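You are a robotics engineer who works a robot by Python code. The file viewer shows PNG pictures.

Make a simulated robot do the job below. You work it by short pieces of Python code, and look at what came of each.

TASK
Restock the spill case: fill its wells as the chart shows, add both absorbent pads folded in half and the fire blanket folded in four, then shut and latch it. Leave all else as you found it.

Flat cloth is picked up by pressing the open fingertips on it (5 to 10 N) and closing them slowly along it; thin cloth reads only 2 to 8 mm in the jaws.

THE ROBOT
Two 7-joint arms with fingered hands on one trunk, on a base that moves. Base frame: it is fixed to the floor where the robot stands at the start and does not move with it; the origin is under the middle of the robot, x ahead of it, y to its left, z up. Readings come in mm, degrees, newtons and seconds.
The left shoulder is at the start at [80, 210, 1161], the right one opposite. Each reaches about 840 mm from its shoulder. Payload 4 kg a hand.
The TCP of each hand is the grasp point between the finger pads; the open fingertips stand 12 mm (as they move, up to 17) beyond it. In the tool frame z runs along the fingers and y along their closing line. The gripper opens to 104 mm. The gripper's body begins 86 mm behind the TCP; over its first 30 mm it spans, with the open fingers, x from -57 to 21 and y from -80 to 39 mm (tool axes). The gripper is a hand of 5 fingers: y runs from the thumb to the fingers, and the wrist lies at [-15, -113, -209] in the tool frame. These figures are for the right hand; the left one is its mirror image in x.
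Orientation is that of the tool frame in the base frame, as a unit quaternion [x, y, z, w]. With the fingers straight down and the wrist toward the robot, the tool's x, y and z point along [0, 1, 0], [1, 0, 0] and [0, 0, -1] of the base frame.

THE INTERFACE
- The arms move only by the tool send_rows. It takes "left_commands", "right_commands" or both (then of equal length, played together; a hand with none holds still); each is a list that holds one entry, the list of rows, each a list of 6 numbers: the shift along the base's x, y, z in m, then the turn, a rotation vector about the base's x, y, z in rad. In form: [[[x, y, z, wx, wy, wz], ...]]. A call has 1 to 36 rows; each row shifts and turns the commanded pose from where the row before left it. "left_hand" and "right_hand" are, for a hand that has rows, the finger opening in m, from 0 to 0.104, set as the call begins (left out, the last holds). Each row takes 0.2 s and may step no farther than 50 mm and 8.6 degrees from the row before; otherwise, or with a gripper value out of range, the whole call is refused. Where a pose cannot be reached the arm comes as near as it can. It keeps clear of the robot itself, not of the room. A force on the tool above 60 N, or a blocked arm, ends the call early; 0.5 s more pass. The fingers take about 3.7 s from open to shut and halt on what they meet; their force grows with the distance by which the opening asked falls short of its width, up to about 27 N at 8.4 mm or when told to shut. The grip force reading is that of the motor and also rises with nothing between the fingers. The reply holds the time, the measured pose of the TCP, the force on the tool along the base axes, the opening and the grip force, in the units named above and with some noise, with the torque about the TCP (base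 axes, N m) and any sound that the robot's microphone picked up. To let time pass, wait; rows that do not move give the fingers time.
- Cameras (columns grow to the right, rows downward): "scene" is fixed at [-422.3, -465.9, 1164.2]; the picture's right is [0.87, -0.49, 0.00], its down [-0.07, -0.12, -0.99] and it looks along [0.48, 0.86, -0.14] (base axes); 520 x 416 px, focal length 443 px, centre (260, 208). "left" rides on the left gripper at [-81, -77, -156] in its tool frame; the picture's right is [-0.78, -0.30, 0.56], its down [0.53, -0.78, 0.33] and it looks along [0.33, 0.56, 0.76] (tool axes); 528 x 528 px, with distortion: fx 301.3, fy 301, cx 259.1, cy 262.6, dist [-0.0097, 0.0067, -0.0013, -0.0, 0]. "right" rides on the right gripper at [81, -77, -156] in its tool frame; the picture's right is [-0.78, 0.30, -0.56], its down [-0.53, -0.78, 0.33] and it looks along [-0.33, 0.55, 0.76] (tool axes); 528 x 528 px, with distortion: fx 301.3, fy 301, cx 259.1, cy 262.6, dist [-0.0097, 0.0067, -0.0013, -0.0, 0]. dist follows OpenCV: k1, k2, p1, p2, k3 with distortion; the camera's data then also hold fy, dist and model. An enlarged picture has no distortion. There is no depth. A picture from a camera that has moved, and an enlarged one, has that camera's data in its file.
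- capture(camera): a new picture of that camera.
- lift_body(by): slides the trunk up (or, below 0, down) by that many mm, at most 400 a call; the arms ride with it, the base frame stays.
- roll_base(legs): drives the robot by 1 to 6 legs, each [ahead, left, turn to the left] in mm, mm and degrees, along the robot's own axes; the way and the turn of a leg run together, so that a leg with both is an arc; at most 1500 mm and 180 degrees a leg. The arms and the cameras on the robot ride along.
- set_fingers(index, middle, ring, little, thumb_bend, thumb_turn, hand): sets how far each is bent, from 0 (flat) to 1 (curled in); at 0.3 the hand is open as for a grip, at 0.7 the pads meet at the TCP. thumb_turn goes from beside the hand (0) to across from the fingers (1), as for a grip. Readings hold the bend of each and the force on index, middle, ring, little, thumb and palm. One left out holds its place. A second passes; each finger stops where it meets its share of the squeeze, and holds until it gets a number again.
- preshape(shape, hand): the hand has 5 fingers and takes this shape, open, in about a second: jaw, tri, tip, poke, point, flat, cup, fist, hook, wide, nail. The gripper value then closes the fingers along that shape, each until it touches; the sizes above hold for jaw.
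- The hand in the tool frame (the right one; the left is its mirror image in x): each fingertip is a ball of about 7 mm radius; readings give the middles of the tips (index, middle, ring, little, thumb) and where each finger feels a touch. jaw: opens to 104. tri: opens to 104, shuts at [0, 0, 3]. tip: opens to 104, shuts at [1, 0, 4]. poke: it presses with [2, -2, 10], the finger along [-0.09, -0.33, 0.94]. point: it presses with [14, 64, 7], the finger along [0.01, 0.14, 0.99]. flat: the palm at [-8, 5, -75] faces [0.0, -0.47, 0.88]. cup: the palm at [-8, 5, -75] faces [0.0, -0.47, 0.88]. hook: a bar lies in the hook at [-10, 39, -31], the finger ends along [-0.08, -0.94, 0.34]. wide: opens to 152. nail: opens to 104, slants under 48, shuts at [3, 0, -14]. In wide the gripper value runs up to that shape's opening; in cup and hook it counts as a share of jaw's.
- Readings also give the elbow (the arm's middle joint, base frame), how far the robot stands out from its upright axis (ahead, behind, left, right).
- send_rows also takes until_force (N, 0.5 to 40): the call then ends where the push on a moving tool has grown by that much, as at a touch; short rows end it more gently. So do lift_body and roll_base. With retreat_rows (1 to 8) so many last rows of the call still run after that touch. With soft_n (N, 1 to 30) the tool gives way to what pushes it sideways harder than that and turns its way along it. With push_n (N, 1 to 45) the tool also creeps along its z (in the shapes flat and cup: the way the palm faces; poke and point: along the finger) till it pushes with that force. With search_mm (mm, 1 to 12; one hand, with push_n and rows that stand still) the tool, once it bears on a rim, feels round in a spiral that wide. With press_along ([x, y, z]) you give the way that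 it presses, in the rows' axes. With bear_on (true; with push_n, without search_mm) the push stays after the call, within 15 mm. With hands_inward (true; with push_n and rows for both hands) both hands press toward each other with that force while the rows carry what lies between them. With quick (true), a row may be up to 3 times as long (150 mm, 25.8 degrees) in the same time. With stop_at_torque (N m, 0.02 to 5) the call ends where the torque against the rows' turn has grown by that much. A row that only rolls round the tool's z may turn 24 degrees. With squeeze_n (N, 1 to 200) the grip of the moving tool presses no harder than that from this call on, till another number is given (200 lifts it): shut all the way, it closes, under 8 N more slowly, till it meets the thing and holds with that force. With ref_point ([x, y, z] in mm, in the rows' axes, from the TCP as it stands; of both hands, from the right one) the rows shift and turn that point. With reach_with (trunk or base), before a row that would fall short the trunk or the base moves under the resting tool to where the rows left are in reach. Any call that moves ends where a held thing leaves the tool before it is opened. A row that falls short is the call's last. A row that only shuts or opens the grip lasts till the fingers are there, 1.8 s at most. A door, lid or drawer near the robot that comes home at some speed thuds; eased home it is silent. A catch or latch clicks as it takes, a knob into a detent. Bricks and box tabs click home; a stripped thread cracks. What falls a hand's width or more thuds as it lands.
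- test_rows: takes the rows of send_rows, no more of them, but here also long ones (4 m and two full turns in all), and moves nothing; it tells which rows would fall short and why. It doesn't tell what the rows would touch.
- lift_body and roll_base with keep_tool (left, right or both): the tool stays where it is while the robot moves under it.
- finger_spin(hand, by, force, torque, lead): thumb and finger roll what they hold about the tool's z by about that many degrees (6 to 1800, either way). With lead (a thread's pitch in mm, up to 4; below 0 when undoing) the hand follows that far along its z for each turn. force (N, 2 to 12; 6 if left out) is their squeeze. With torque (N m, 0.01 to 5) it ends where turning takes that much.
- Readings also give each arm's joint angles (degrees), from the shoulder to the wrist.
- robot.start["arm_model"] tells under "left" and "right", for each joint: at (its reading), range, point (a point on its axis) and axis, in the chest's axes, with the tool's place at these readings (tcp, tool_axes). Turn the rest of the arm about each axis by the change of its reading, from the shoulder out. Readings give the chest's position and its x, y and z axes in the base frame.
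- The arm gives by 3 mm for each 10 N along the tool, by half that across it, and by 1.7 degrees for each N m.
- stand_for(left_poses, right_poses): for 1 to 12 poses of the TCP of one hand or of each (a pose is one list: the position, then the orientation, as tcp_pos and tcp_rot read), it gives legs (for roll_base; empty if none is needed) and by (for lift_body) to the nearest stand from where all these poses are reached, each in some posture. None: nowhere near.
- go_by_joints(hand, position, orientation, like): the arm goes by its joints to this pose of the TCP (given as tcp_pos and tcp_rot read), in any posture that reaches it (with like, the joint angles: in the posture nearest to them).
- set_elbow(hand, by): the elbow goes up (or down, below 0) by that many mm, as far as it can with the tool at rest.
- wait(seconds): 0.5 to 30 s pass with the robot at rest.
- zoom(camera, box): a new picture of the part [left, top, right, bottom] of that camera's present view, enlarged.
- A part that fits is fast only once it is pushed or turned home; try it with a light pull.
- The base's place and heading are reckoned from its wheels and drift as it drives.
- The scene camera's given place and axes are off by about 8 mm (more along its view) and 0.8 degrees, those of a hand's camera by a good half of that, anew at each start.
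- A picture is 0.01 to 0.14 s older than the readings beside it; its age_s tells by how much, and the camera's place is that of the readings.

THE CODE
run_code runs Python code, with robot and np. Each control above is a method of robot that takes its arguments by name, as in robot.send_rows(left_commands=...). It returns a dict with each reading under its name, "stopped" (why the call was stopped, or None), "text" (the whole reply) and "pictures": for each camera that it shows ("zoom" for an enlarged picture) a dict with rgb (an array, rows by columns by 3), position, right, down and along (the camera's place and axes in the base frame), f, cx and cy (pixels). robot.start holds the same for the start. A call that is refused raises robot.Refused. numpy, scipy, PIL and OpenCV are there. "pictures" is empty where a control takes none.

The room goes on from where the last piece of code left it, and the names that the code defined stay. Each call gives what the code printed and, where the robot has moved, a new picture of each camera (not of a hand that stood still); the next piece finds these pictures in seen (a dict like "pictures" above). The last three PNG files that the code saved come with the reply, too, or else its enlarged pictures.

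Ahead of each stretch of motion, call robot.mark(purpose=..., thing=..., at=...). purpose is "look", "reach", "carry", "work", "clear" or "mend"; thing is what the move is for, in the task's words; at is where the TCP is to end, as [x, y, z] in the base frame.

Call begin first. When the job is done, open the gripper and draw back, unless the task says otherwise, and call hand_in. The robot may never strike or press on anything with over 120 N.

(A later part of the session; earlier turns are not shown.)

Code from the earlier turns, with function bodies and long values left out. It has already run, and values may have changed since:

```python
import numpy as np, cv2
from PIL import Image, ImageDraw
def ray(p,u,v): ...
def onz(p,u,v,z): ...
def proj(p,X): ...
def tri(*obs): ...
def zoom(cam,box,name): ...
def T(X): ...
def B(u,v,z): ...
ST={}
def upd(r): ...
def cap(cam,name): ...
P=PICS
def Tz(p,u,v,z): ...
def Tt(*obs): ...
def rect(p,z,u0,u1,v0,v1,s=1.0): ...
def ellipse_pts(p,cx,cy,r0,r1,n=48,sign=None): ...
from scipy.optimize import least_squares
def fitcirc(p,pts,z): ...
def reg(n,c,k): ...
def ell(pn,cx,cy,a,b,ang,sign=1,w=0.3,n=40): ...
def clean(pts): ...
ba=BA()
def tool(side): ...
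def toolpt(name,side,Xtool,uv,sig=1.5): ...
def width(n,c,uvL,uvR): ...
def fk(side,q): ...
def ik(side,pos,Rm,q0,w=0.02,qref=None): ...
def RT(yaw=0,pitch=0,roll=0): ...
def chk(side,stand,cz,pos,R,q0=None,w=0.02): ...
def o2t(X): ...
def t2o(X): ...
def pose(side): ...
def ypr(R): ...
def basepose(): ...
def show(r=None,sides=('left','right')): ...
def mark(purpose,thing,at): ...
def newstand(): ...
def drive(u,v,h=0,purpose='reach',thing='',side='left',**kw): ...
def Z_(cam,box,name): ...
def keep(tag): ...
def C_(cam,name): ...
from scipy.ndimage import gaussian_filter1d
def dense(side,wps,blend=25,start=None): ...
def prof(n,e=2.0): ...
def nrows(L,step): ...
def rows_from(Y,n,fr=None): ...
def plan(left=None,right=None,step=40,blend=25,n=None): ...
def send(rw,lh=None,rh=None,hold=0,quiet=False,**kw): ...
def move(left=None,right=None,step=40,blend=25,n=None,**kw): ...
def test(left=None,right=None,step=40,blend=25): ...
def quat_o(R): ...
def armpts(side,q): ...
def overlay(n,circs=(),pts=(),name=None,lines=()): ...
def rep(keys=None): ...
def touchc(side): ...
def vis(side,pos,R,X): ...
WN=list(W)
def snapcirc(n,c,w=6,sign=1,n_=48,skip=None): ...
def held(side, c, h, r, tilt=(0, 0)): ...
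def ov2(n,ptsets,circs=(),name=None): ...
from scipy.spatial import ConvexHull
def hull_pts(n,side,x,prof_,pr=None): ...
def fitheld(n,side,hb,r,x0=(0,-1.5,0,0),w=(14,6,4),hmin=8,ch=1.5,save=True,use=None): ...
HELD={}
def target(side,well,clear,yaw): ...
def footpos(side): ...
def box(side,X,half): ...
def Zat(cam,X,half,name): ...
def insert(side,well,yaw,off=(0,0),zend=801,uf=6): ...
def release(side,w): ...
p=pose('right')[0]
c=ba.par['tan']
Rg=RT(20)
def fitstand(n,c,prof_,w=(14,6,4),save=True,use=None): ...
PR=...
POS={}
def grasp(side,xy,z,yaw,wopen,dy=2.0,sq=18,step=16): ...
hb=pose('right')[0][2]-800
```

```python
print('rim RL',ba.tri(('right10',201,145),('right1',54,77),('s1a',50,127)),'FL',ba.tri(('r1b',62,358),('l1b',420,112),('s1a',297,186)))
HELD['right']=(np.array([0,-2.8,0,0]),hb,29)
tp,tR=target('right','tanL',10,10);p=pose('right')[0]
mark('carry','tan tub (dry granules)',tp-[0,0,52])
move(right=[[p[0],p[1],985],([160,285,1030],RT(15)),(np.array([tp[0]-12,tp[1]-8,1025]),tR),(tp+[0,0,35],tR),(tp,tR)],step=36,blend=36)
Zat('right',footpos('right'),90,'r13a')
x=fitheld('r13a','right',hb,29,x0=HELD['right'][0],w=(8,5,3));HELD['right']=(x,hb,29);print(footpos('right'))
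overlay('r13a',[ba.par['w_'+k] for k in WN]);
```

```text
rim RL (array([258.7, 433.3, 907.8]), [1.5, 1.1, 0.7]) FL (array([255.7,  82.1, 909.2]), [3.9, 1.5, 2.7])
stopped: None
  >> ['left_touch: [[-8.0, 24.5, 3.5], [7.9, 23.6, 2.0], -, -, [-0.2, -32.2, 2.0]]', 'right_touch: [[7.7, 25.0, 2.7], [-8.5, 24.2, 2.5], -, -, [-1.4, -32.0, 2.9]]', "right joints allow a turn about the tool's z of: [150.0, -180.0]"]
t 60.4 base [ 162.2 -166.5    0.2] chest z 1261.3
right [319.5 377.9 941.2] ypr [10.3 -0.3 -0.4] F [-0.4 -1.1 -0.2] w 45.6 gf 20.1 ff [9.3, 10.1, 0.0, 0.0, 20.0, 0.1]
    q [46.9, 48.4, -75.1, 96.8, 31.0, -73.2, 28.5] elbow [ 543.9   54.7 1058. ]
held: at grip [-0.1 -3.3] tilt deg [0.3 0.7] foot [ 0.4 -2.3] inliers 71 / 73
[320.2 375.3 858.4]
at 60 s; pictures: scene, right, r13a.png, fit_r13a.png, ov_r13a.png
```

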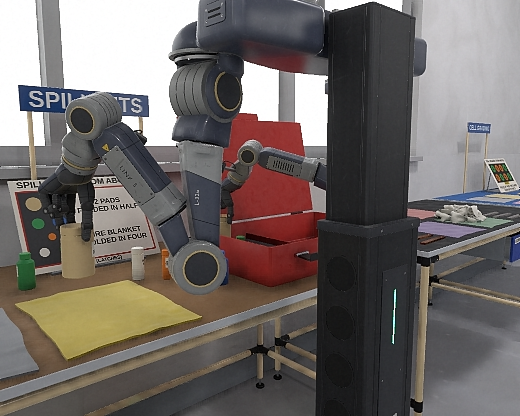

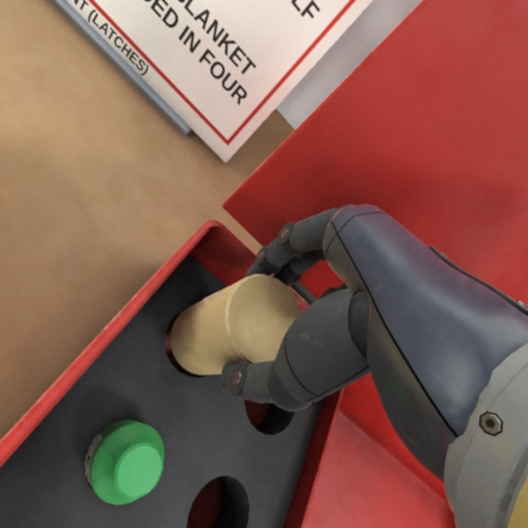

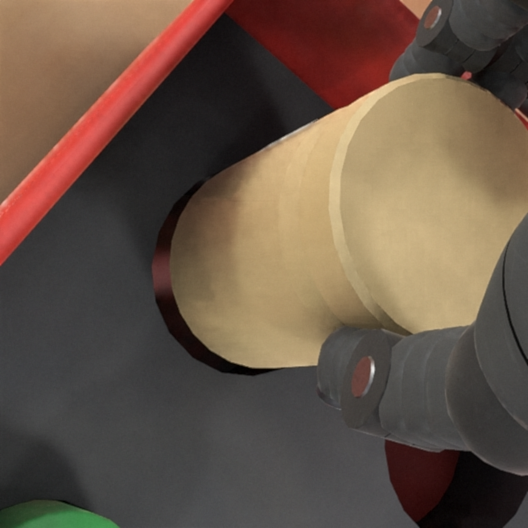

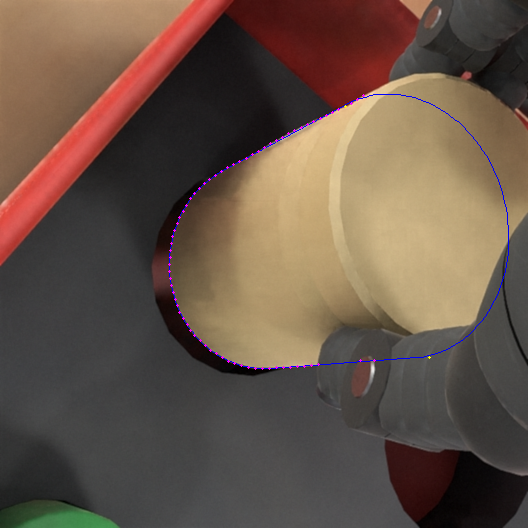

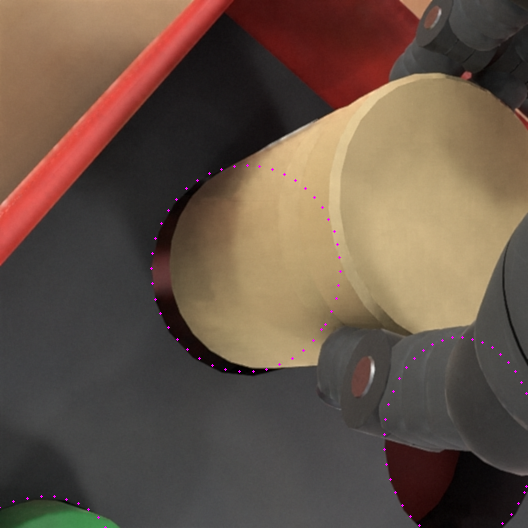

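```python
def fitwell(n,side,well):
    w=ba.par['w_'+well];x,hb,r=HELD[side];q,eq=hull_pts(n,side,x,[(-30,r),(hb,r)])
    skip=lambda u,v:(eq[:,:2]@[u,v]+eq[:,2]).max()<3
    c=w.copy()
    for ww in (8,4):
        E=snapcirc(n,c,w=ww,sign=None,n_=90,skip=skip);X=ba.onz(n,E,w[2])
        def f(o):
            d=(np.linalg.norm(X[:,:2]-w[:2]-o,axis=1)-w[3])/0.3;return np.r_[d/np.power(1+d*d,0.4),o/1.5]
        o=least_squares(f,[0,0]).x;c=w+np.r_[o,0,0]
    im=overlay(n,[c])
    for u_,v_ in E: cv2.circle(im,(int(round(u_)),int(round(v_))),1,(0,255,0),-1)
    Image.fromarray(im).save('ov_'+n+'.png');print('well offset',o.round(2),len(E));return o
o=fitwell('r13a','right','tanL')
if np.linalg.norm(o)<1.5: r=insert('right','tanL',10,off=o)
```

```text
well offset [ 0.7 -0.5] 38
stopped: stopped in row 12 (right hand): the force on the tool changed by as much as was asked; the commanded pose now lies on the row's line, as far along as the tool got
  >> ['left_touch: [[-8.2, 24.5, 2.9], [8.3, 22.9, 2.3], -, -, [-1.1, -32.1, 1.8]]', 'right_touch: [[7.7, 24.5, 3.9], [-7.2, 24.1, 2.8], -, -, [-0.1, -32.2, 3.0]]', "right joints allow a turn about the tool's z of: [170.0, -150.0]", "stopped in row 12 (right hand): the force on the tool changed by as much as was asked; the commanded pose now lies on the row's line, as far along as the tool got"]
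t 63.6 base [ 162.2 -166.5    0.2] chest z 1261.1
right [320.5 378.3 888.6] ypr [ 9.9 -0.2 -0.4] F [-0.1 -3.7  1.6] w 45.2 gf 20.0 ff [9.1, 13.3, 0.0, 0.0, 20.4, 0.1]
    q [48.9, 43.0, -79.5, 92.0, 25.9, -65.6, 27.7] elbow [ 534.9   35.9 1039. ]
foot [321.2 375.8 805.8] well [320.  375.6 847.4]
at 64 s; pictures: scene, right, ov_r13a.png
```

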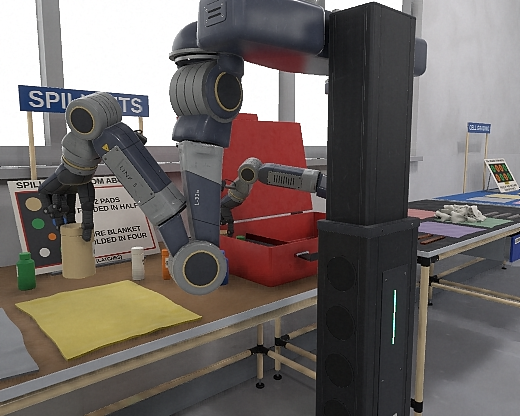

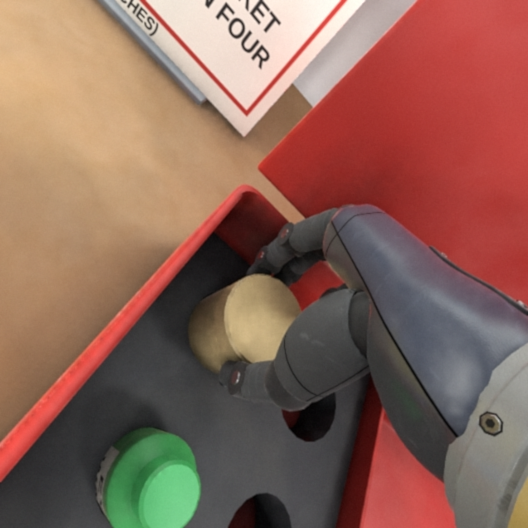

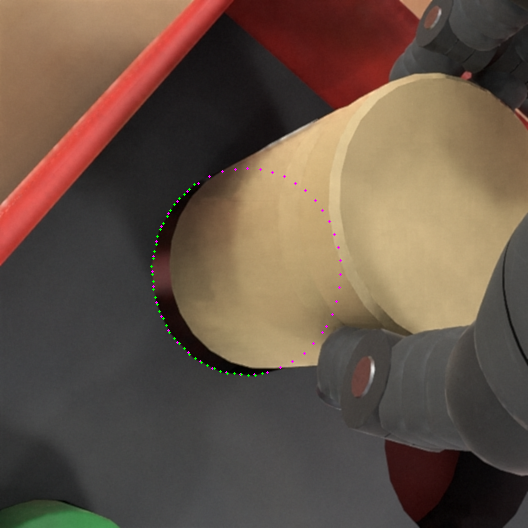

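```python
def letgo(side,w,dy=-3):
    p,R=pose(side);rw=plan(**{side:[p+R[:,1]*dy]},n=2)
    r=send(rw,hold=2,**{side[0]+'h':w},quiet=True);print('let go: w',ST[side+'_gripper_width'],ST[side+'_finger forces'],ST[side+'_force']);return r
p=pose('right')[0]
mark('clear','tan tub (dry granules)',[p[0],p[1],950])
letgo('right',65,-3.5)
p=pose('right')[0];c=POS['blue'];Rg=RT(15)
mark('reach','blue bottle (neutraliser)',[c[0],c[1],862])
move(right=[[p[0],p[1],950],([250,290,972],RT(12)),([c[0],c[1]+2,935],Rg)],blend=36,rh=68,step=36)
Zat('right',[c[0],c[1],855],75,'r14a')
POS['blue']=fitstand('r14a',c,PR['blue'])
```

```text
let go: w 64.2 [0.0, 6.2, 0.0, 0.1, 0.0, 0.1] [1.3, -4.9, 1.0]
stopped: None
  >> ['left_touch: [[-8.1, 24.3, 2.5], [7.7, 23.1, 1.9], -, -, [-1.1, -31.7, 3.1]]', "right joints allow a turn about the tool's z of: [30.0, -240.0]"]
t 67.4 base [ 162.2 -166.5    0.2] chest z 1261.1
right [183.4 210.2 935.8] ypr [14.7  0.1 -0.1] F [-0.6 -1.1  0.5] w 68.8 gf 0.0 ff [0.0, 0.1, 0.1, 0.0, 0.0, 0.0]
    q [37.8, 34.7, -94.2, 120.7, 6.4, -91.6, 52.8] elbow [ 491.1   40.9 1015. ]
stands at [183.9 206.5] was [183.8 206. ] inliers 105 / 123
at 67 s; pictures: scene, right, r14a.png, fit_r14a.png
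```

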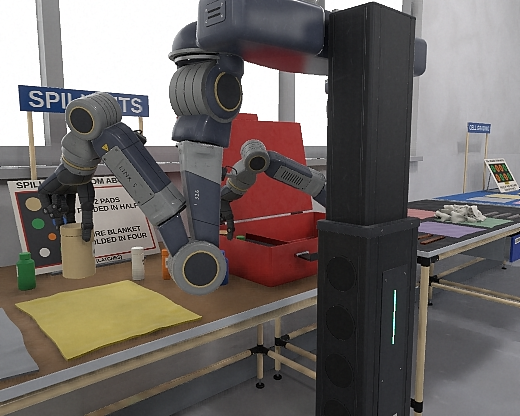

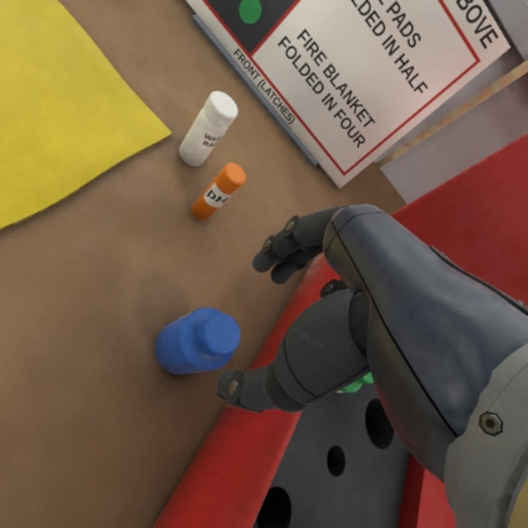

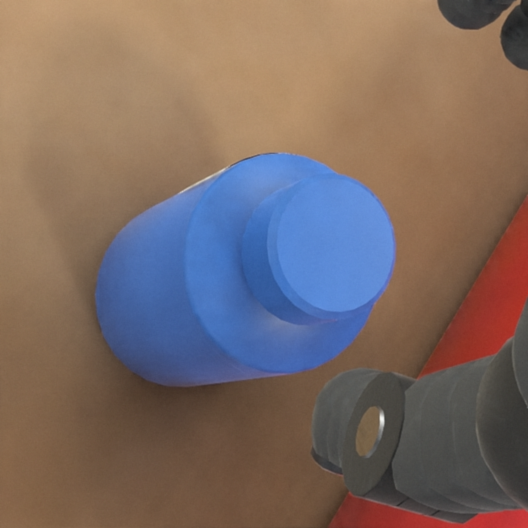

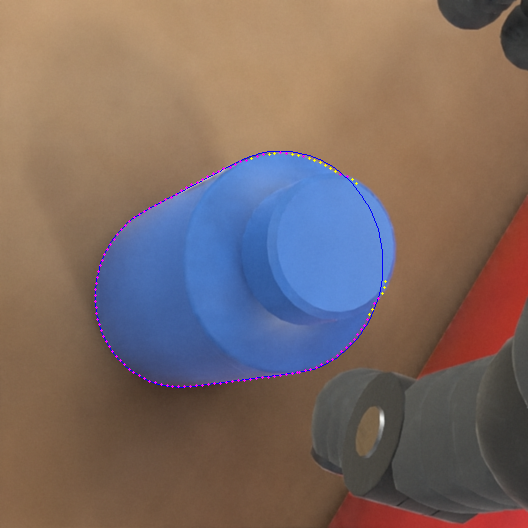

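```python
keep('14')
grasp('right',POS['blue'],862,15,68,dy=2.2,sq=20,step=20)
hb=pose('right')[0][2]-800
ff=ST['right_finger forces']
if min(ff[0],ff[1],ff[4])>3:
    HELD['right']=(np.array([0.3,-2.4,0,0]),hb,25)
    tp,tR=target('right','blue',10,0);p=pose('right')[0]
    mark('carry','blue bottle (neutraliser)',tp-[0,0,52])
    move(right=[[p[0],p[1],975],([270,235,1005],RT(8)),(np.array([tp[0]-12,tp[1]-4,992]),tR),(tp+[0,0,35],tR),(tp,tR)],step=36,blend=30)
    Zat('right',footpos('right'),90,'r15a')
    x=fitheld('r15a','right',hb,25,x0=HELD['right'][0],w=(8,5,3));HELD['right']=(x,hb,25);print(footpos('right'))
    o=fitwell('r15a','right','blue')
```

```text
stopped: None
  >> ['left_mean force: [-0.21, 0.83, -1.68]', 'left_touch: [[-7.1, 24.5, 1.5], [7.9, 22.9, 1.6], -, -, [-0.8, -32.4, 2.4]]', 'right_mean force: [-0.16, -1.35, 0.17]', 'right_touch: [[5.8, 23.0, 4.3], [-8.4, 22.4, 3.9], -, -, [-0.1, -25.7, 3.1]]', "right joints allow a turn about the tool's z of: [60.0, -230.0]"]
t 70.8 base [ 162.2 -166.5    0.2] chest z 1261.1
right [183.8 209.1 862.2] ypr [15.1  0.  -0.4] F [-0.6 -1.   0.2] w 39.9 gf 19.4 ff [7.9, 10.0, 0.1, 0.1, 18.1, 0.0]
    q [49.6, 31.9, -110.8, 112.3, -0.5, -77.1, 55.8] elbow [ 507.4    9.9 1010. ]
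[[7.6, 24.3, 3.9], [-8.9, 26.7, 4.4], [-25.2, -7.2, -60.6], [-35.8, -8.2, -66.9], [-0.5, -30.9, 2.0]]
stopped: None
  >> ['left_touch: [[-7.7, 24.1, 1.6], [8.0, 22.9, 1.5], -, -, [-0.8, -32.3, 1.5]]', 'right_touch: [[7.3, 21.7, 3.7], [-7.9, 22.2, 3.7], -, -, [-0.5, -26.1, 2.5]]', "right joints allow a turn about the tool's z of: [70.0, -210.0]"]
t 74.1 base [ 162.2 -166.5    0.2] chest z 1261.4
right [411.3 282.5 919.5] ypr [ 0.3 -0.1  0.2] F [-0.9 -0.6  0. ] w 38.4 gf 20.0 ff [9.0, 10.6, 0.0, 0.1, 19.7, 0.0]
    q [84.6, 31.7, -89.8, 114.8, 22.7, -75.8, 18.5] elbow [ 529.3  -86.8 1006. ]
held: at grip [ 0.4 -2.7] tilt deg [-0.5 -0.1] foot [-0.1 -2.9] inliers 57 / 58
[411.2 279.5 857.3]
well offset [ 0.3 -0.2] 38
at 74 s; pictures: scene, right, r15a.png, fit_r15a.png, ov_r15a.png
```

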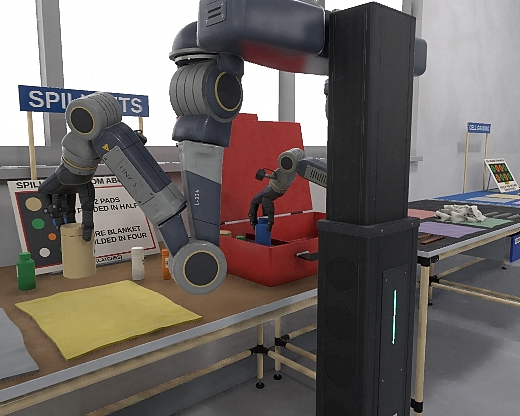

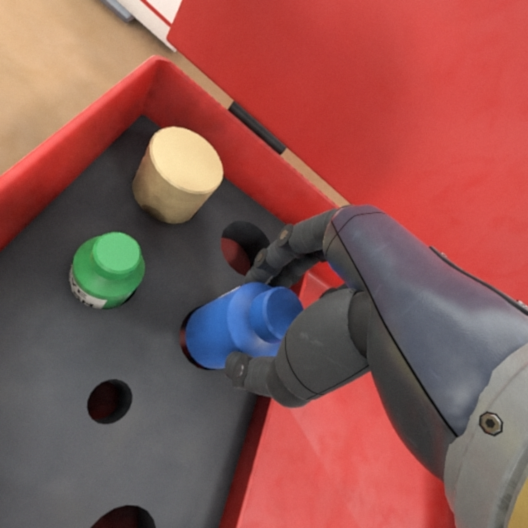

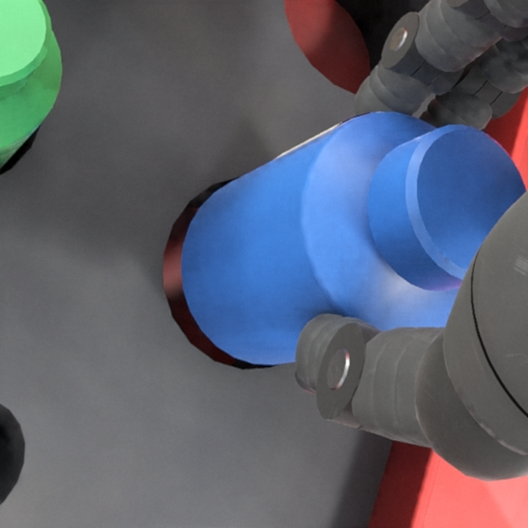

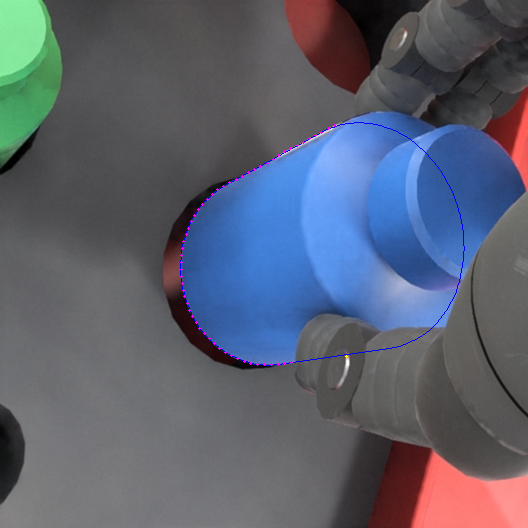

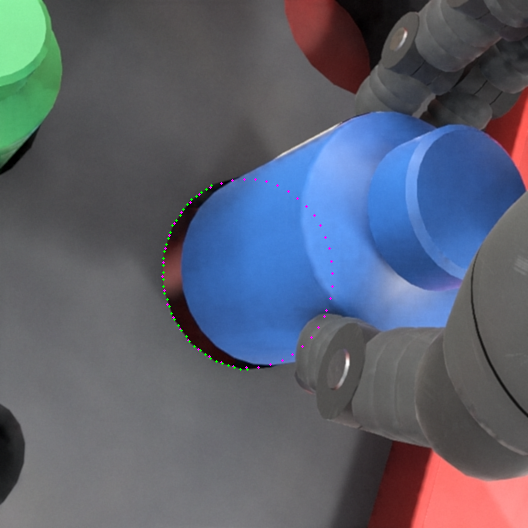

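```python
r=insert('right','blue',0,off=o)
if footpos('right')[2]<808:
    p=pose('right')[0];mark('clear','blue bottle (neutraliser)',[650,235,1020])
    letgo('right',58,-2.5);p=pose('right')[0]
    move(right=[[p[0],p[1],955],([650,235,1020],RT(10))],blend=50)
    wl=[([-60,190,1035],RT(-10)),([240,290,1030],RT(-35)),([400,368,1020],RT(-45)),([408,374,940],RT(-45)),([408,374,888],RT(-45))]
    test(left=wl,blend=50)
    for w_ in wl: print(chk('left',basepose(),1260,w_[0],w_[1]))
```

```text
stopped: stopped in row 12 (right hand): the force on the tool changed by as much as was asked; the commanded pose now lies on the row's line, as far along as the tool got
  >> ['left_touch: [[-8.0, 23.6, 2.5], [8.3, 22.8, 2.3], -, -, [-0.9, -31.7, 2.3]]', 'right_touch: [[7.3, 21.8, 3.6], [-8.8, 22.6, 3.9], -, -, [0.0, -26.2, 2.3]]', "right joints allow a turn about the tool's z of: [80.0, -200.0]", "stopped in row 12 (right hand): the force on the tool changed by as much as was asked; the commanded pose now lies on the row's line, as far along as the tool got"]
t 77.3 base [ 162.2 -166.5    0.2] chest z 1261.4
right [411.1 283.3 868.3] ypr [-0.2  0.1  0.4] F [-0.9 -0.3  0. ] w 38.4 gf 19.4 ff [9.6, 10.6, 0.1, 0.1, 20.0, 0.0]
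    q [93.2, 27.4, -99.9, 108.8, 18.3, -66.0, 16.1] elbow [ 510.4 -110.1  997. ]
foot [410.7 280.6 806.1] well [410.7 280.4 847.4]
let go: w 58.1 [0.1, 0.1, 0.0, 0.0, 0.0, 0.0] [-0.7, -0.4, 0.2]
stopped: None
  >> ['left_touch: [[-8.4, 23.3, 1.9], [8.2, 22.4, 2.3], -, -, [0.0, -31.8, 2.6]]', "right joints allow a turn about the tool's z of: [180.0, -150.0]"]
t 81.7 base [ 162.2 -166.5    0.2] chest z 1261.1
right [ 649.7  234.5 1019.1] ypr [10.   0.1  0.3] F [-1.8 -0.7  0.1] w 58.1 gf 0.0 ff [0.1, 0.0, 0.1, 0.0, 0.0, 0.0]
    q [97.0, 55.6, -60.6, 94.5, 71.5, -83.9, -26.7] elbow [ 608.8 -127.9 1084. ]
22 rows: every row is in reach
left fingertips at the last pose, as now bent (base frame): [[305.0, 815.0, 883.0], [291.0, 825.0, 883.0], [258.0, 808.0, 952.0], [248.0, 814.0, 957.0], [261.0, 767.0, 884.0]]
(array([  59.4,   21.7,  -47.3,  138.5,   29.7, -112.7,    2.4]), np.float64(0.02197538969067539), np.float64(2.3093675011872676), array([-139. ,  -52. ,  976.9]))
(array([-17. ,  39.8, -25. ,  98.7,  11.8, -97.8,  12.5]), np.float64(0.012469076973477142), np.float64(17.220338728336642), array([  -3.4,   83.6, 1018.8]))
(array([-33.5,  63. , -22.5,  50.5,  17.3, -73.5,   6.6]), np.float64(0.0026895412778981283), np.float64(41.50067970624063), array([  88.8,  130.9, 1108. ]))
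(array([-32.7,  59.6, -29.7,  42. ,  20.8, -60.5,   8. ]), np.float64(0.0031878572544568376), np.float64(39.96069373853953), array([  79.1,  126.5, 1094. ]))
(array([-32.6,  57.9, -34.7,  35.7,  23.8, -51.9,   8.7]), np.float64(0.0012488941656704168), np.float64(33.719200830709035), array([  75.1,  123.6, 1087.3]))
at 82 s; pictures: scene, right
```

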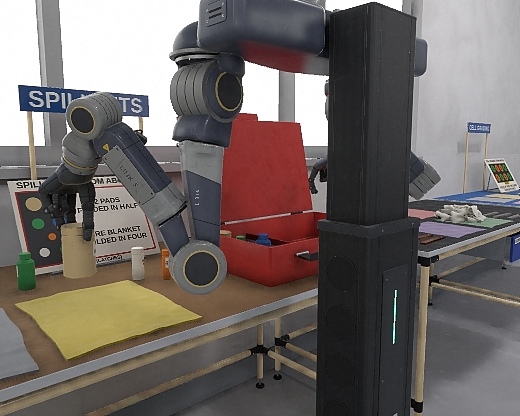

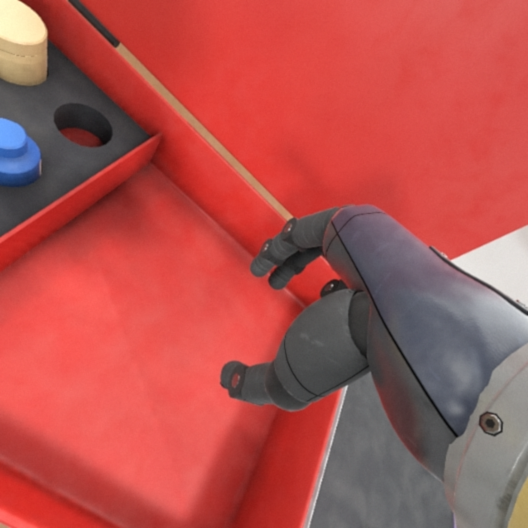

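```python
keep('16')
HELD['left']=(np.array([0,-3.5,0,0]),82.6,29)
tp,tR=target('left','tanR',10,-55)
wl=[([-60,240,1030],RT(-12)),([240,305,1032],RT(-42)),(np.array([tp[0]-10,tp[1]-6,1018]),tR),(tp+[0,0,35],tR),(tp,tR)]
mark('carry','tan tub (dry granules)',tp-[0,0,52])
move(left=wl,step=40,blend=36)
Zat('left',footpos('left'),90,'l17a')
x=fitheld('l17a','left',82.6,29,x0=HELD['left'][0],w=(8,5,3));HELD['left']=(x,82.6,29);print(footpos('left'))
o=fitwell('l17a','left','tanR')
```

```text
stopped: None
  >> ['left_touch: [[-7.8, 24.3, 2.7], [8.2, 23.5, 2.1], -, -, [-0.8, -31.5, 1.5]]', "left joints allow a turn about the tool's z of: [30.0, -70.0]"]
t 87.2 base [ 162.2 -166.5    0.2] chest z 1261.7
left [413.  377.7 938.7] ypr [-54.9   0.1  -0.2] F [ 0.   0.3 -0.1] w 45.6 gf 19.6 ff [11.4, 9.8, 0.1, 0.1, 19.7, 0.1]
    q [-27.8, 65.0, -47.2, 37.4, 42.7, -54.9, -1.5] elbow [  59.8  155.6 1123. ]
held: at grip [ 0.  -4.3] tilt deg [1.5 0.9] foot [ 2.2 -3.1] inliers 67 / 73
[409.5 377.6 856.1]
well offset [-1.7  1.3] 37
at 87 s; pictures: scene, left, l17a.png, fit_l17a.png, ov_l17a.png
```

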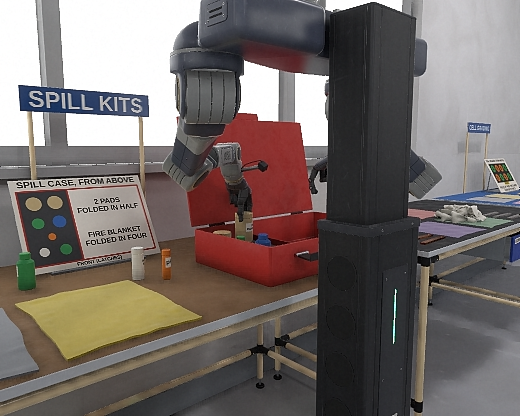

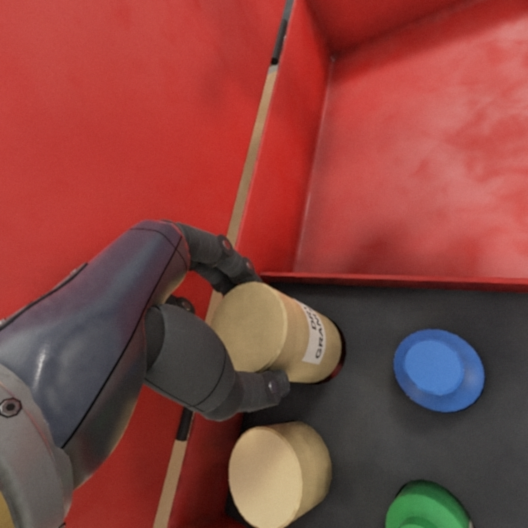

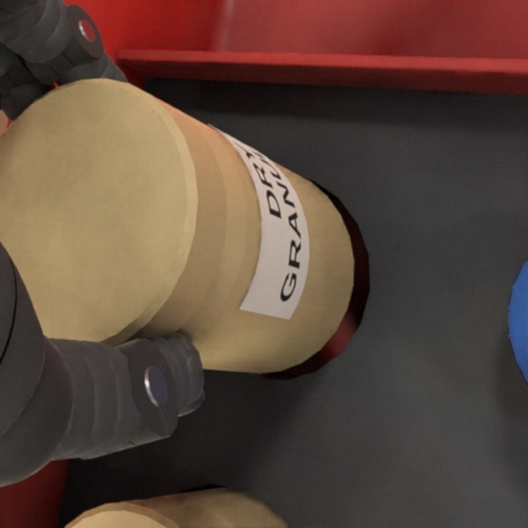

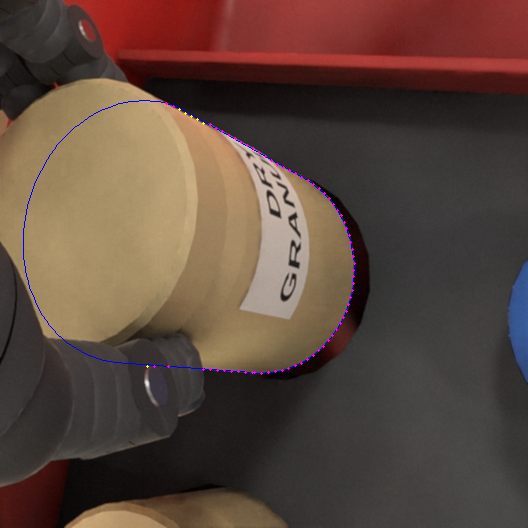

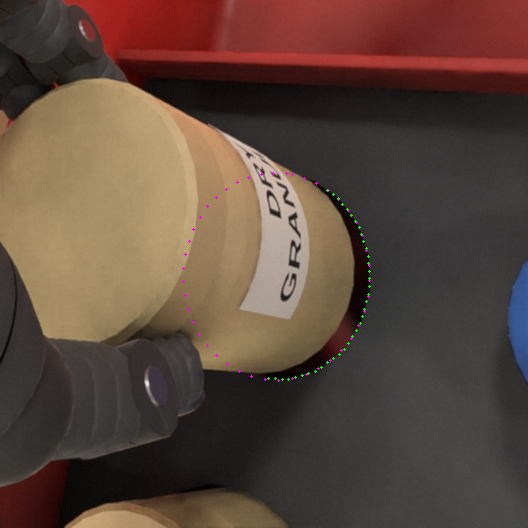

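```python
def untilt(side,k=0.3):
    x,hb,r=HELD[side];f=x[:2]+x[2:]*hb;t=x[2:]*k;HELD[side]=(np.r_[f-t*hb,t],hb,r)
untilt('left')
r=insert('left','tanR',-55,off=o)
if footpos('left')[2]<808:
    p=pose('left')[0];mark('clear','tan tub (dry granules)',[p[0],p[1],955])
    letgo('left',65,-3.5);p=pose('left')[0];c=ba.par['green']
    mark('reach','green eye-wash bottle',[c[0],c[1],866])
    wl=[[p[0],p[1],960],([250,370,990],RT(-35)),([-130,470,975],RT(5)),([c[0],c[1],940],RT(15))]
    test(left=wl+[([c[0],c[1]+2,865],RT(15))],blend=40)
```

```text
stopped: None
  >> ['left_touch: [[-7.1, 23.9, 3.5], [8.3, 22.9, 3.0], -, -, [0.4, -32.1, 2.8]]', "left joints allow a turn about the tool's z of: [20.0, -60.0]"]
t 89.9 base [ 162.2 -166.5    0.2] chest z 1261.1
left [412.4 378.3 885.3] ypr [-55.4  -0.4  -0.3] F [1.1 0.3 1.3] w 46.4 gf 19.8 ff [10.9, 9.8, 0.0, 0.0, 18.7, 0.0]
    q [-30.2, 63.2, -48.3, 29.0, 46.0, -47.3, -6.0] elbow [  67.6  147.4 1114. ]
foot [408.4 377.8 802.7] well [410.6 375.8 847.4]
let go: w 66.9 [0.0, 0.1, 0.1, 0.0, 0.1, 0.0] [1.3, 1.0, -0.7]
22 rows: every row is in reach
left fingertips at the last pose, as now bent (base frame): [[-367.0, 877.0, 862.0], [-382.0, 870.0, 862.0], [-377.0, 820.0, 925.0], [-387.0, 815.0, 930.0], [-340.0, 800.0, 863.0]]
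at 91 s; pictures: scene, left
```

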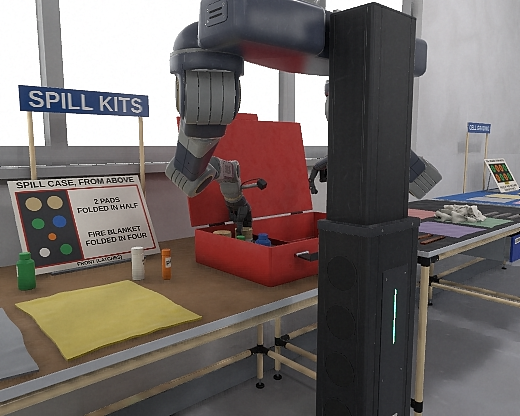

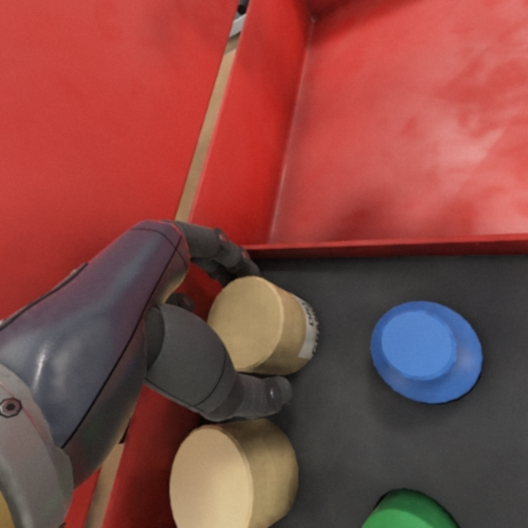

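```python
move(left=wl,blend=44,lh=62)
Zat('left',[c[0],c[1],855],70,'l18a')
POS['green']=fitstand('l18a',c,PR['green'])
```

```text
stopped: None
  >> ["left joints allow a turn about the tool's z of: [60.0, -70.0]"]
t 96.2 base [ 162.2 -166.5    0.2] chest z 1262.1
left [-216.6  512.3  940.5] ypr [15.1  0.4 -0.1] F [0.3 0.8 0.3] w 61.6 gf 0.1 ff [0.0, 0.0, 0.1, 0.0, 0.0, 0.0]
    q [33.6, 55.4, -38.3, 53.4, 23.7, -63.6, 12.6] elbow [-193.7  103.1 1079. ]
stands at [-218.3  511.6] was [-217.5  511.9] inliers 93 / 112
at 96 s; pictures: scene, left, l18a.png, fit_l18a.png
```

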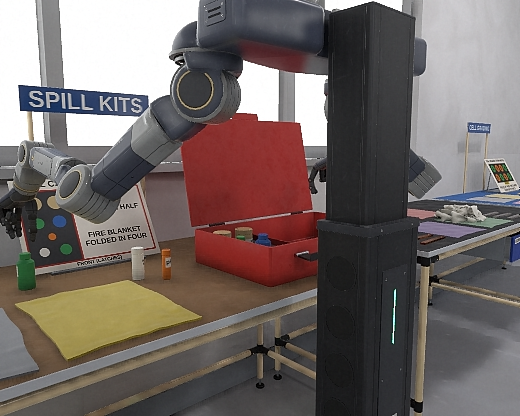

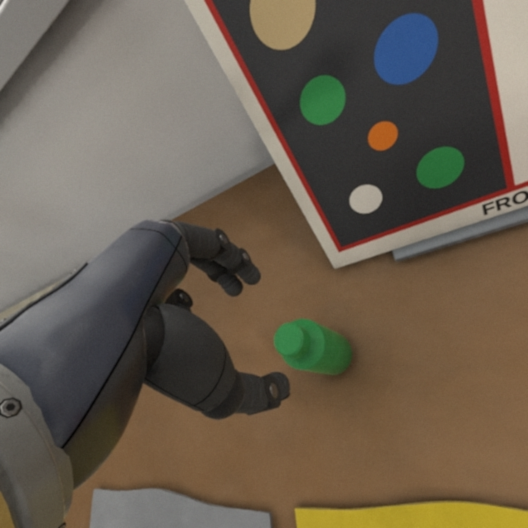

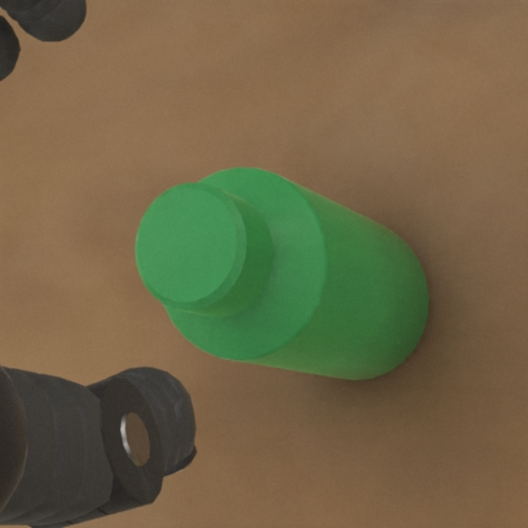

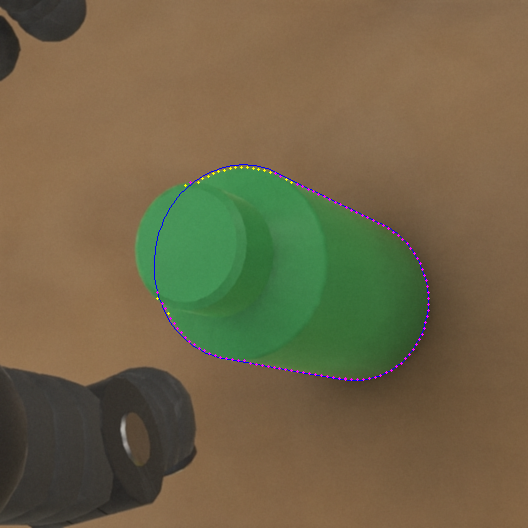

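```python
keep('18')
grasp('left',POS['green'],865.5,15,61.6,dy=1.8,sq=18,step=22)
hb=pose('left')[0][2]-800
ff=ST['left_finger forces']
if min(ff[0],ff[1],ff[4])>3:
    HELD['left']=(np.array([0.5,-2.0,0,0]),hb,21)
    tp,tR=target('left','greenF',10,-45);p=pose('left')[0]
    mark('carry','green eye-wash bottle',tp-[0,0,52])
    move(left=[[p[0],p[1],925],([-90,420,1000],RT(0)),([230,215,1012],RT(-35)),(np.array([tp[0]-12,tp[1]+4,998]),tR),(tp+[0,0,35],tR),(tp,tR)],step=40,blend=36)
    Zat('left',footpos('left'),90,'l19a')
    x=fitheld('l19a','left',hb,21,x0=HELD['left'][0],w=(10,5,3));HELD['left']=(x,hb,21);print(footpos('left'))
    o=fitwell('l19a','left','greenF')
```

```text
stopped: None
  >> ['left_mean force: [0.42, 0.43, -0.67]', 'left_touch: [[-8.3, 18.5, 4.0], [7.5, 17.5, 4.2], -, -, [-0.4, -21.1, 3.0]]', 'right_mean force: [-0.2, -0.09, -0.44]', "left joints allow a turn about the tool's z of: [40.0, -60.0]"]
t 100.3 base [ 162.2 -166.5    0.2] chest z 1262.1
left [-219.7  513.2  865.4] ypr [15.1 -0.4  0.1] F [ 0.4  0.3 -0.7] w 33.8 gf 18.1 ff [8.2, 7.6, 0.0, 0.1, 16.9, 0.0]
    q [31.2, 52.1, -38.0, 43.3, 22.8, -52.5, 10.6] elbow [-179.2   98.8 1066. ]
[[-9.1, 21.8, 2.8], [8.6, 22.0, 2.9], [24.9, -8.1, -59.8], [36.8, -7.5, -65.5], [1.0, -27.0, 2.8]]
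stopped: None
  >> ['left_touch: [[-7.2, 17.8, 3.9], [7.0, 17.3, 4.3], -, -, [-0.2, -21.9, 2.4]]', "left joints allow a turn about the tool's z of: [130.0, -110.0]"]
t 105.7 base [ 162.2 -166.5    0.2] chest z 1261.2
left [413.3 146.3 923. ] ypr [-44.8   0.4  -0.1] F [-0.2  1.1 -0.9] w 33.1 gf 17.8 ff [8.3, 7.9, 0.0, 0.0, 16.4, 0.1]
    q [-28.3, 46.1, -63.6, 83.1, 13.7, -78.3, 48.6] elbow [  32.8  107.3 1047. ]
held: at grip [ 0.5 -1.9] tilt deg [0.1 0.2] foot [ 0.6 -1.7] inliers 58 / 59
[412.1 145.8 857.6]
well offset [0.2 1.2] 44
at 106 s; pictures: scene, left, l19a.png, fit_l19a.png, ov_l19a.png
```

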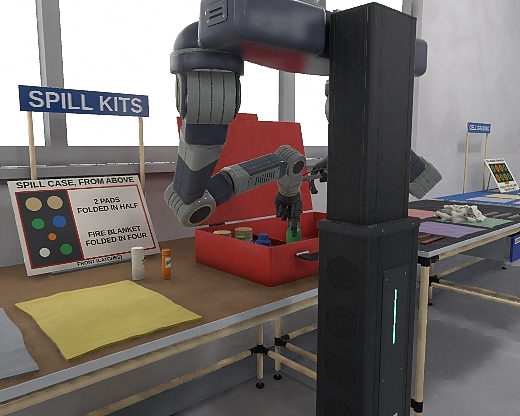

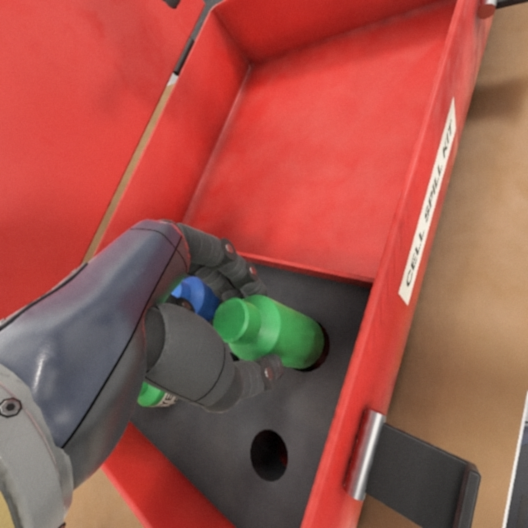

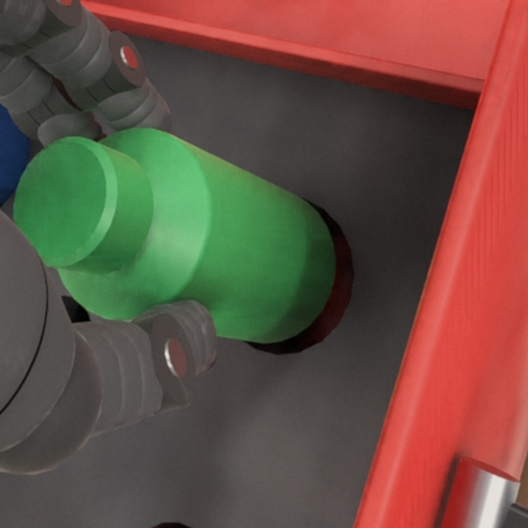

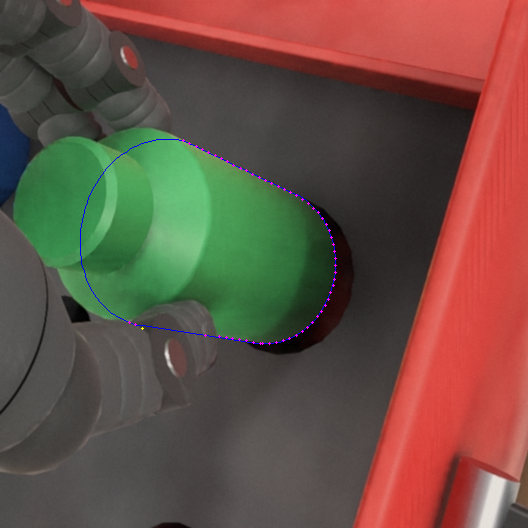

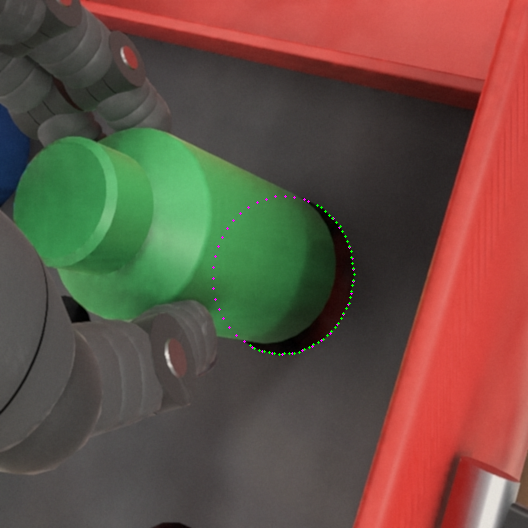

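```python
keep('19')
r=insert('left','greenF',-45,off=o,zend=802)
if footpos('left')[2]<808:
    p=pose('left')[0];mark('clear','green eye-wash bottle',[p[0],p[1],955])
    letgo('left',52,-2);p=pose('left')[0];c=POS['orange']
    mark('reach','orange pH tube',[c[0],c[1],872])
    move(left=[[p[0],p[1],955],([240,245,972],RT(-32)),([c[0],c[1],930],RT(-20))],blend=40,lh=46,step=38)
    Zat('left',[c[0]-20,c[1]+20,855],90,'l20a')
    POS['orange']=fitstand('l20a',c,PR['orange'])
```

```text
stopped: None
  >> ['left_touch: [[-6.7, 18.1, 4.8], [6.8, 17.6, 4.2], -, -, [0.2, -22.0, 2.8]]', "left joints allow a turn about the tool's z of: [120.0, -100.0]"]
t 108.5 base [ 162.2 -166.5    0.2] chest z 1261.4
left [413.2 147.3 871.2] ypr [-45.3  -0.   -0.3] F [-0.4  1.5  4.8] w 33.1 gf 18.2 ff [8.7, 8.5, 0.0, 0.0, 17.1, 0.0]
    q [-28.0, 41.6, -65.1, 77.6, 10.5, -70.4, 48.5] elbow [  23.4   92.6 1032. ]
foot [411.7 146.3 805.8] well [410.8 144.9 847.3]
let go: w 52.1 [0.0, 0.0, 0.0, 0.1, 0.0, 0.0] [-0.1, 0.9, 0.1]
stopped: None
  >> ["left joints allow a turn about the tool's z of: [190.0, -70.0]"]
t 113.1 base [ 162.2 -166.5    0.2] chest z 1261.9
left [ 97.7 338.1 930.6] ypr [-20.3  -0.2   0.1] F [-1.2 -0.2 -0.9] w 45.6 gf 0.2 ff [0.0, 0.0, 0.0, 0.0, 0.1, 0.1]
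    q [28.0, 32.5, -59.9, 99.6, 18.2, -79.0, 18.8] elbow [-137.3   38.4 1004. ]
stands at [ 99.1 338.8] was [ 98.5 338.1] inliers 74 / 82
at 113 s; pictures: scene, left, l20a.png, fit_l20a.png
```

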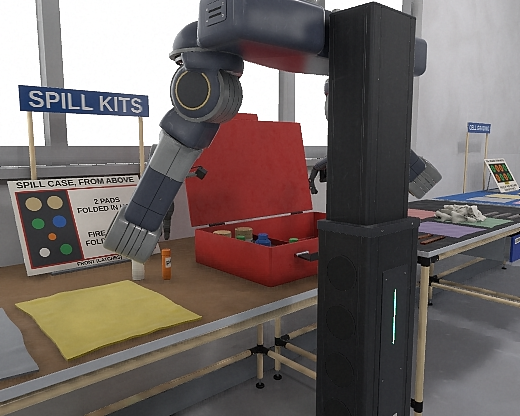

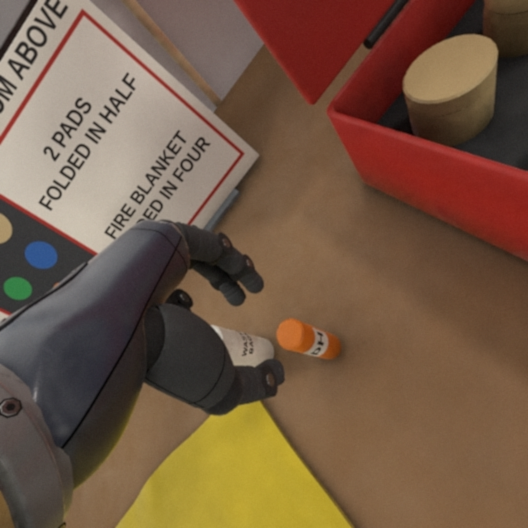

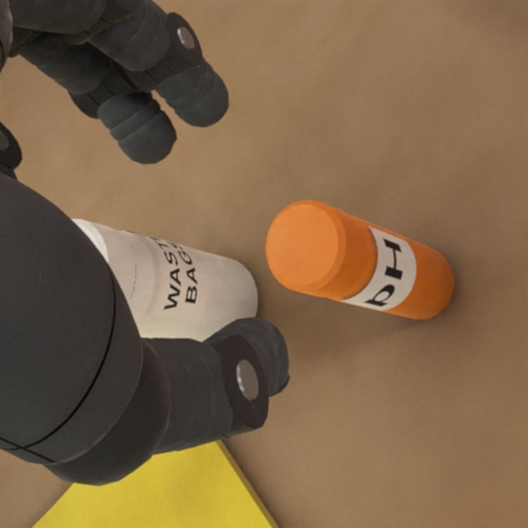

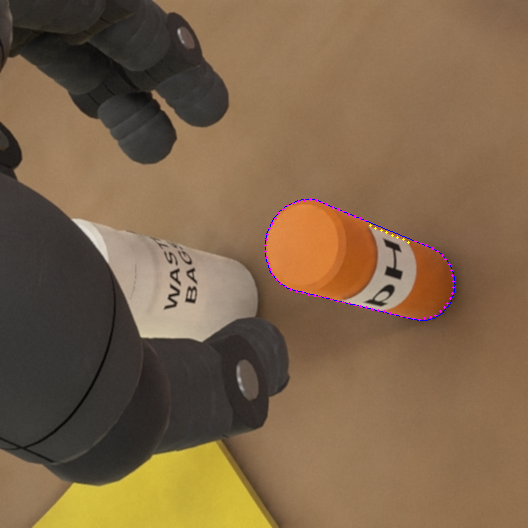

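```python
grasp('left',POS['orange'],872,-20,45.6,dy=1.0,sq=14,step=20)
hb=pose('left')[0][2]-800
ff=ST['left_finger forces']
if min(ff[0],ff[1],ff[4])>2:
    HELD['left']=(np.array([0.5,-1.0,0,0]),hb,12)
    tp,tR=target('left','orange',10,-60);p=pose('left')[0]
    mark('carry','orange pH tube',tp-[0,0,52])
    move(left=[[p[0],p[1],975],([215,280,1015],RT(-40)),(np.array([tp[0]-10,tp[1]+4,1005]),tR),(tp+[0,0,45],tR),(tp,tR)],step=38,blend=30)
    Zat('left',footpos('left'),70,'l21a')
    x=fitheld('l21a','left',hb,12,x0=HELD['left'][0],w=(12,5,3));HELD['left']=(x,hb,12);print(footpos('left'))
    o=fitwell('l21a','left','orange')
```

```text
stopped: None
  >> ['left_mean force: [-1.09, 0.77, 0.18]', 'left_touch: [[-6.1, 9.7, 3.2], [6.6, 9.5, 3.0], -, -, [0.0, -13.0, 2.9]]', 'right_mean force: [-0.15, -0.17, -0.31]', "left joints allow a turn about the tool's z of: [180.0, -100.0]"]
t 116.4 base [ 162.2 -166.5    0.2] chest z 1261.9
left [ 99.6 339.7 871.8] ypr [-19.7   0.2   0. ] F [-0.9  0.9  0.2] w 15.6 gf 14.2 ff [6.3, 6.2, 0.0, 0.0, 13.2, 0.1]
    q [30.1, 25.4, -62.3, 93.6, 13.0, -68.8, 16.3] elbow [-126.     7.1  987. ]
[[-9.1, 14.3, 4.4], [9.2, 12.9, 3.9], [24.7, -7.5, -60.9], [35.8, -6.5, -67.2], [0.2, -18.2, 4.0]]
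stopped: None
  >> ['left_touch: [[-7.3, 9.2, 3.1], [7.2, 9.2, 3.1], -, -, [-0.1, -13.5, 2.9]]', "left joints allow a turn about the tool's z of: [110.0, -140.0]"]
t 119.7 base [ 162.2 -166.5    0.2] chest z 1261.5
left [367.2 212.1 929.5] ypr [-59.8  -0.1  -0. ] F [1.4 2.4 1. ] w 15.2 gf 13.8 ff [6.9, 6.5, 0.1, 0.1, 13.6, 0.1]
    q [-12.6, 46.3, -62.9, 84.3, 29.8, -69.9, 19.3] elbow [ -22.5  122.3 1048. ]
held: at grip [ 1.7 -1. ] tilt deg [0.3 0.1] foot [ 2.1 -0.9] inliers 59 / 61
[365.3 213.3 857.7]
well offset [0.4 1.1] 49
at 120 s; pictures: scene, left, l21a.png, fit_l21a.png, ov_l21a.png
```

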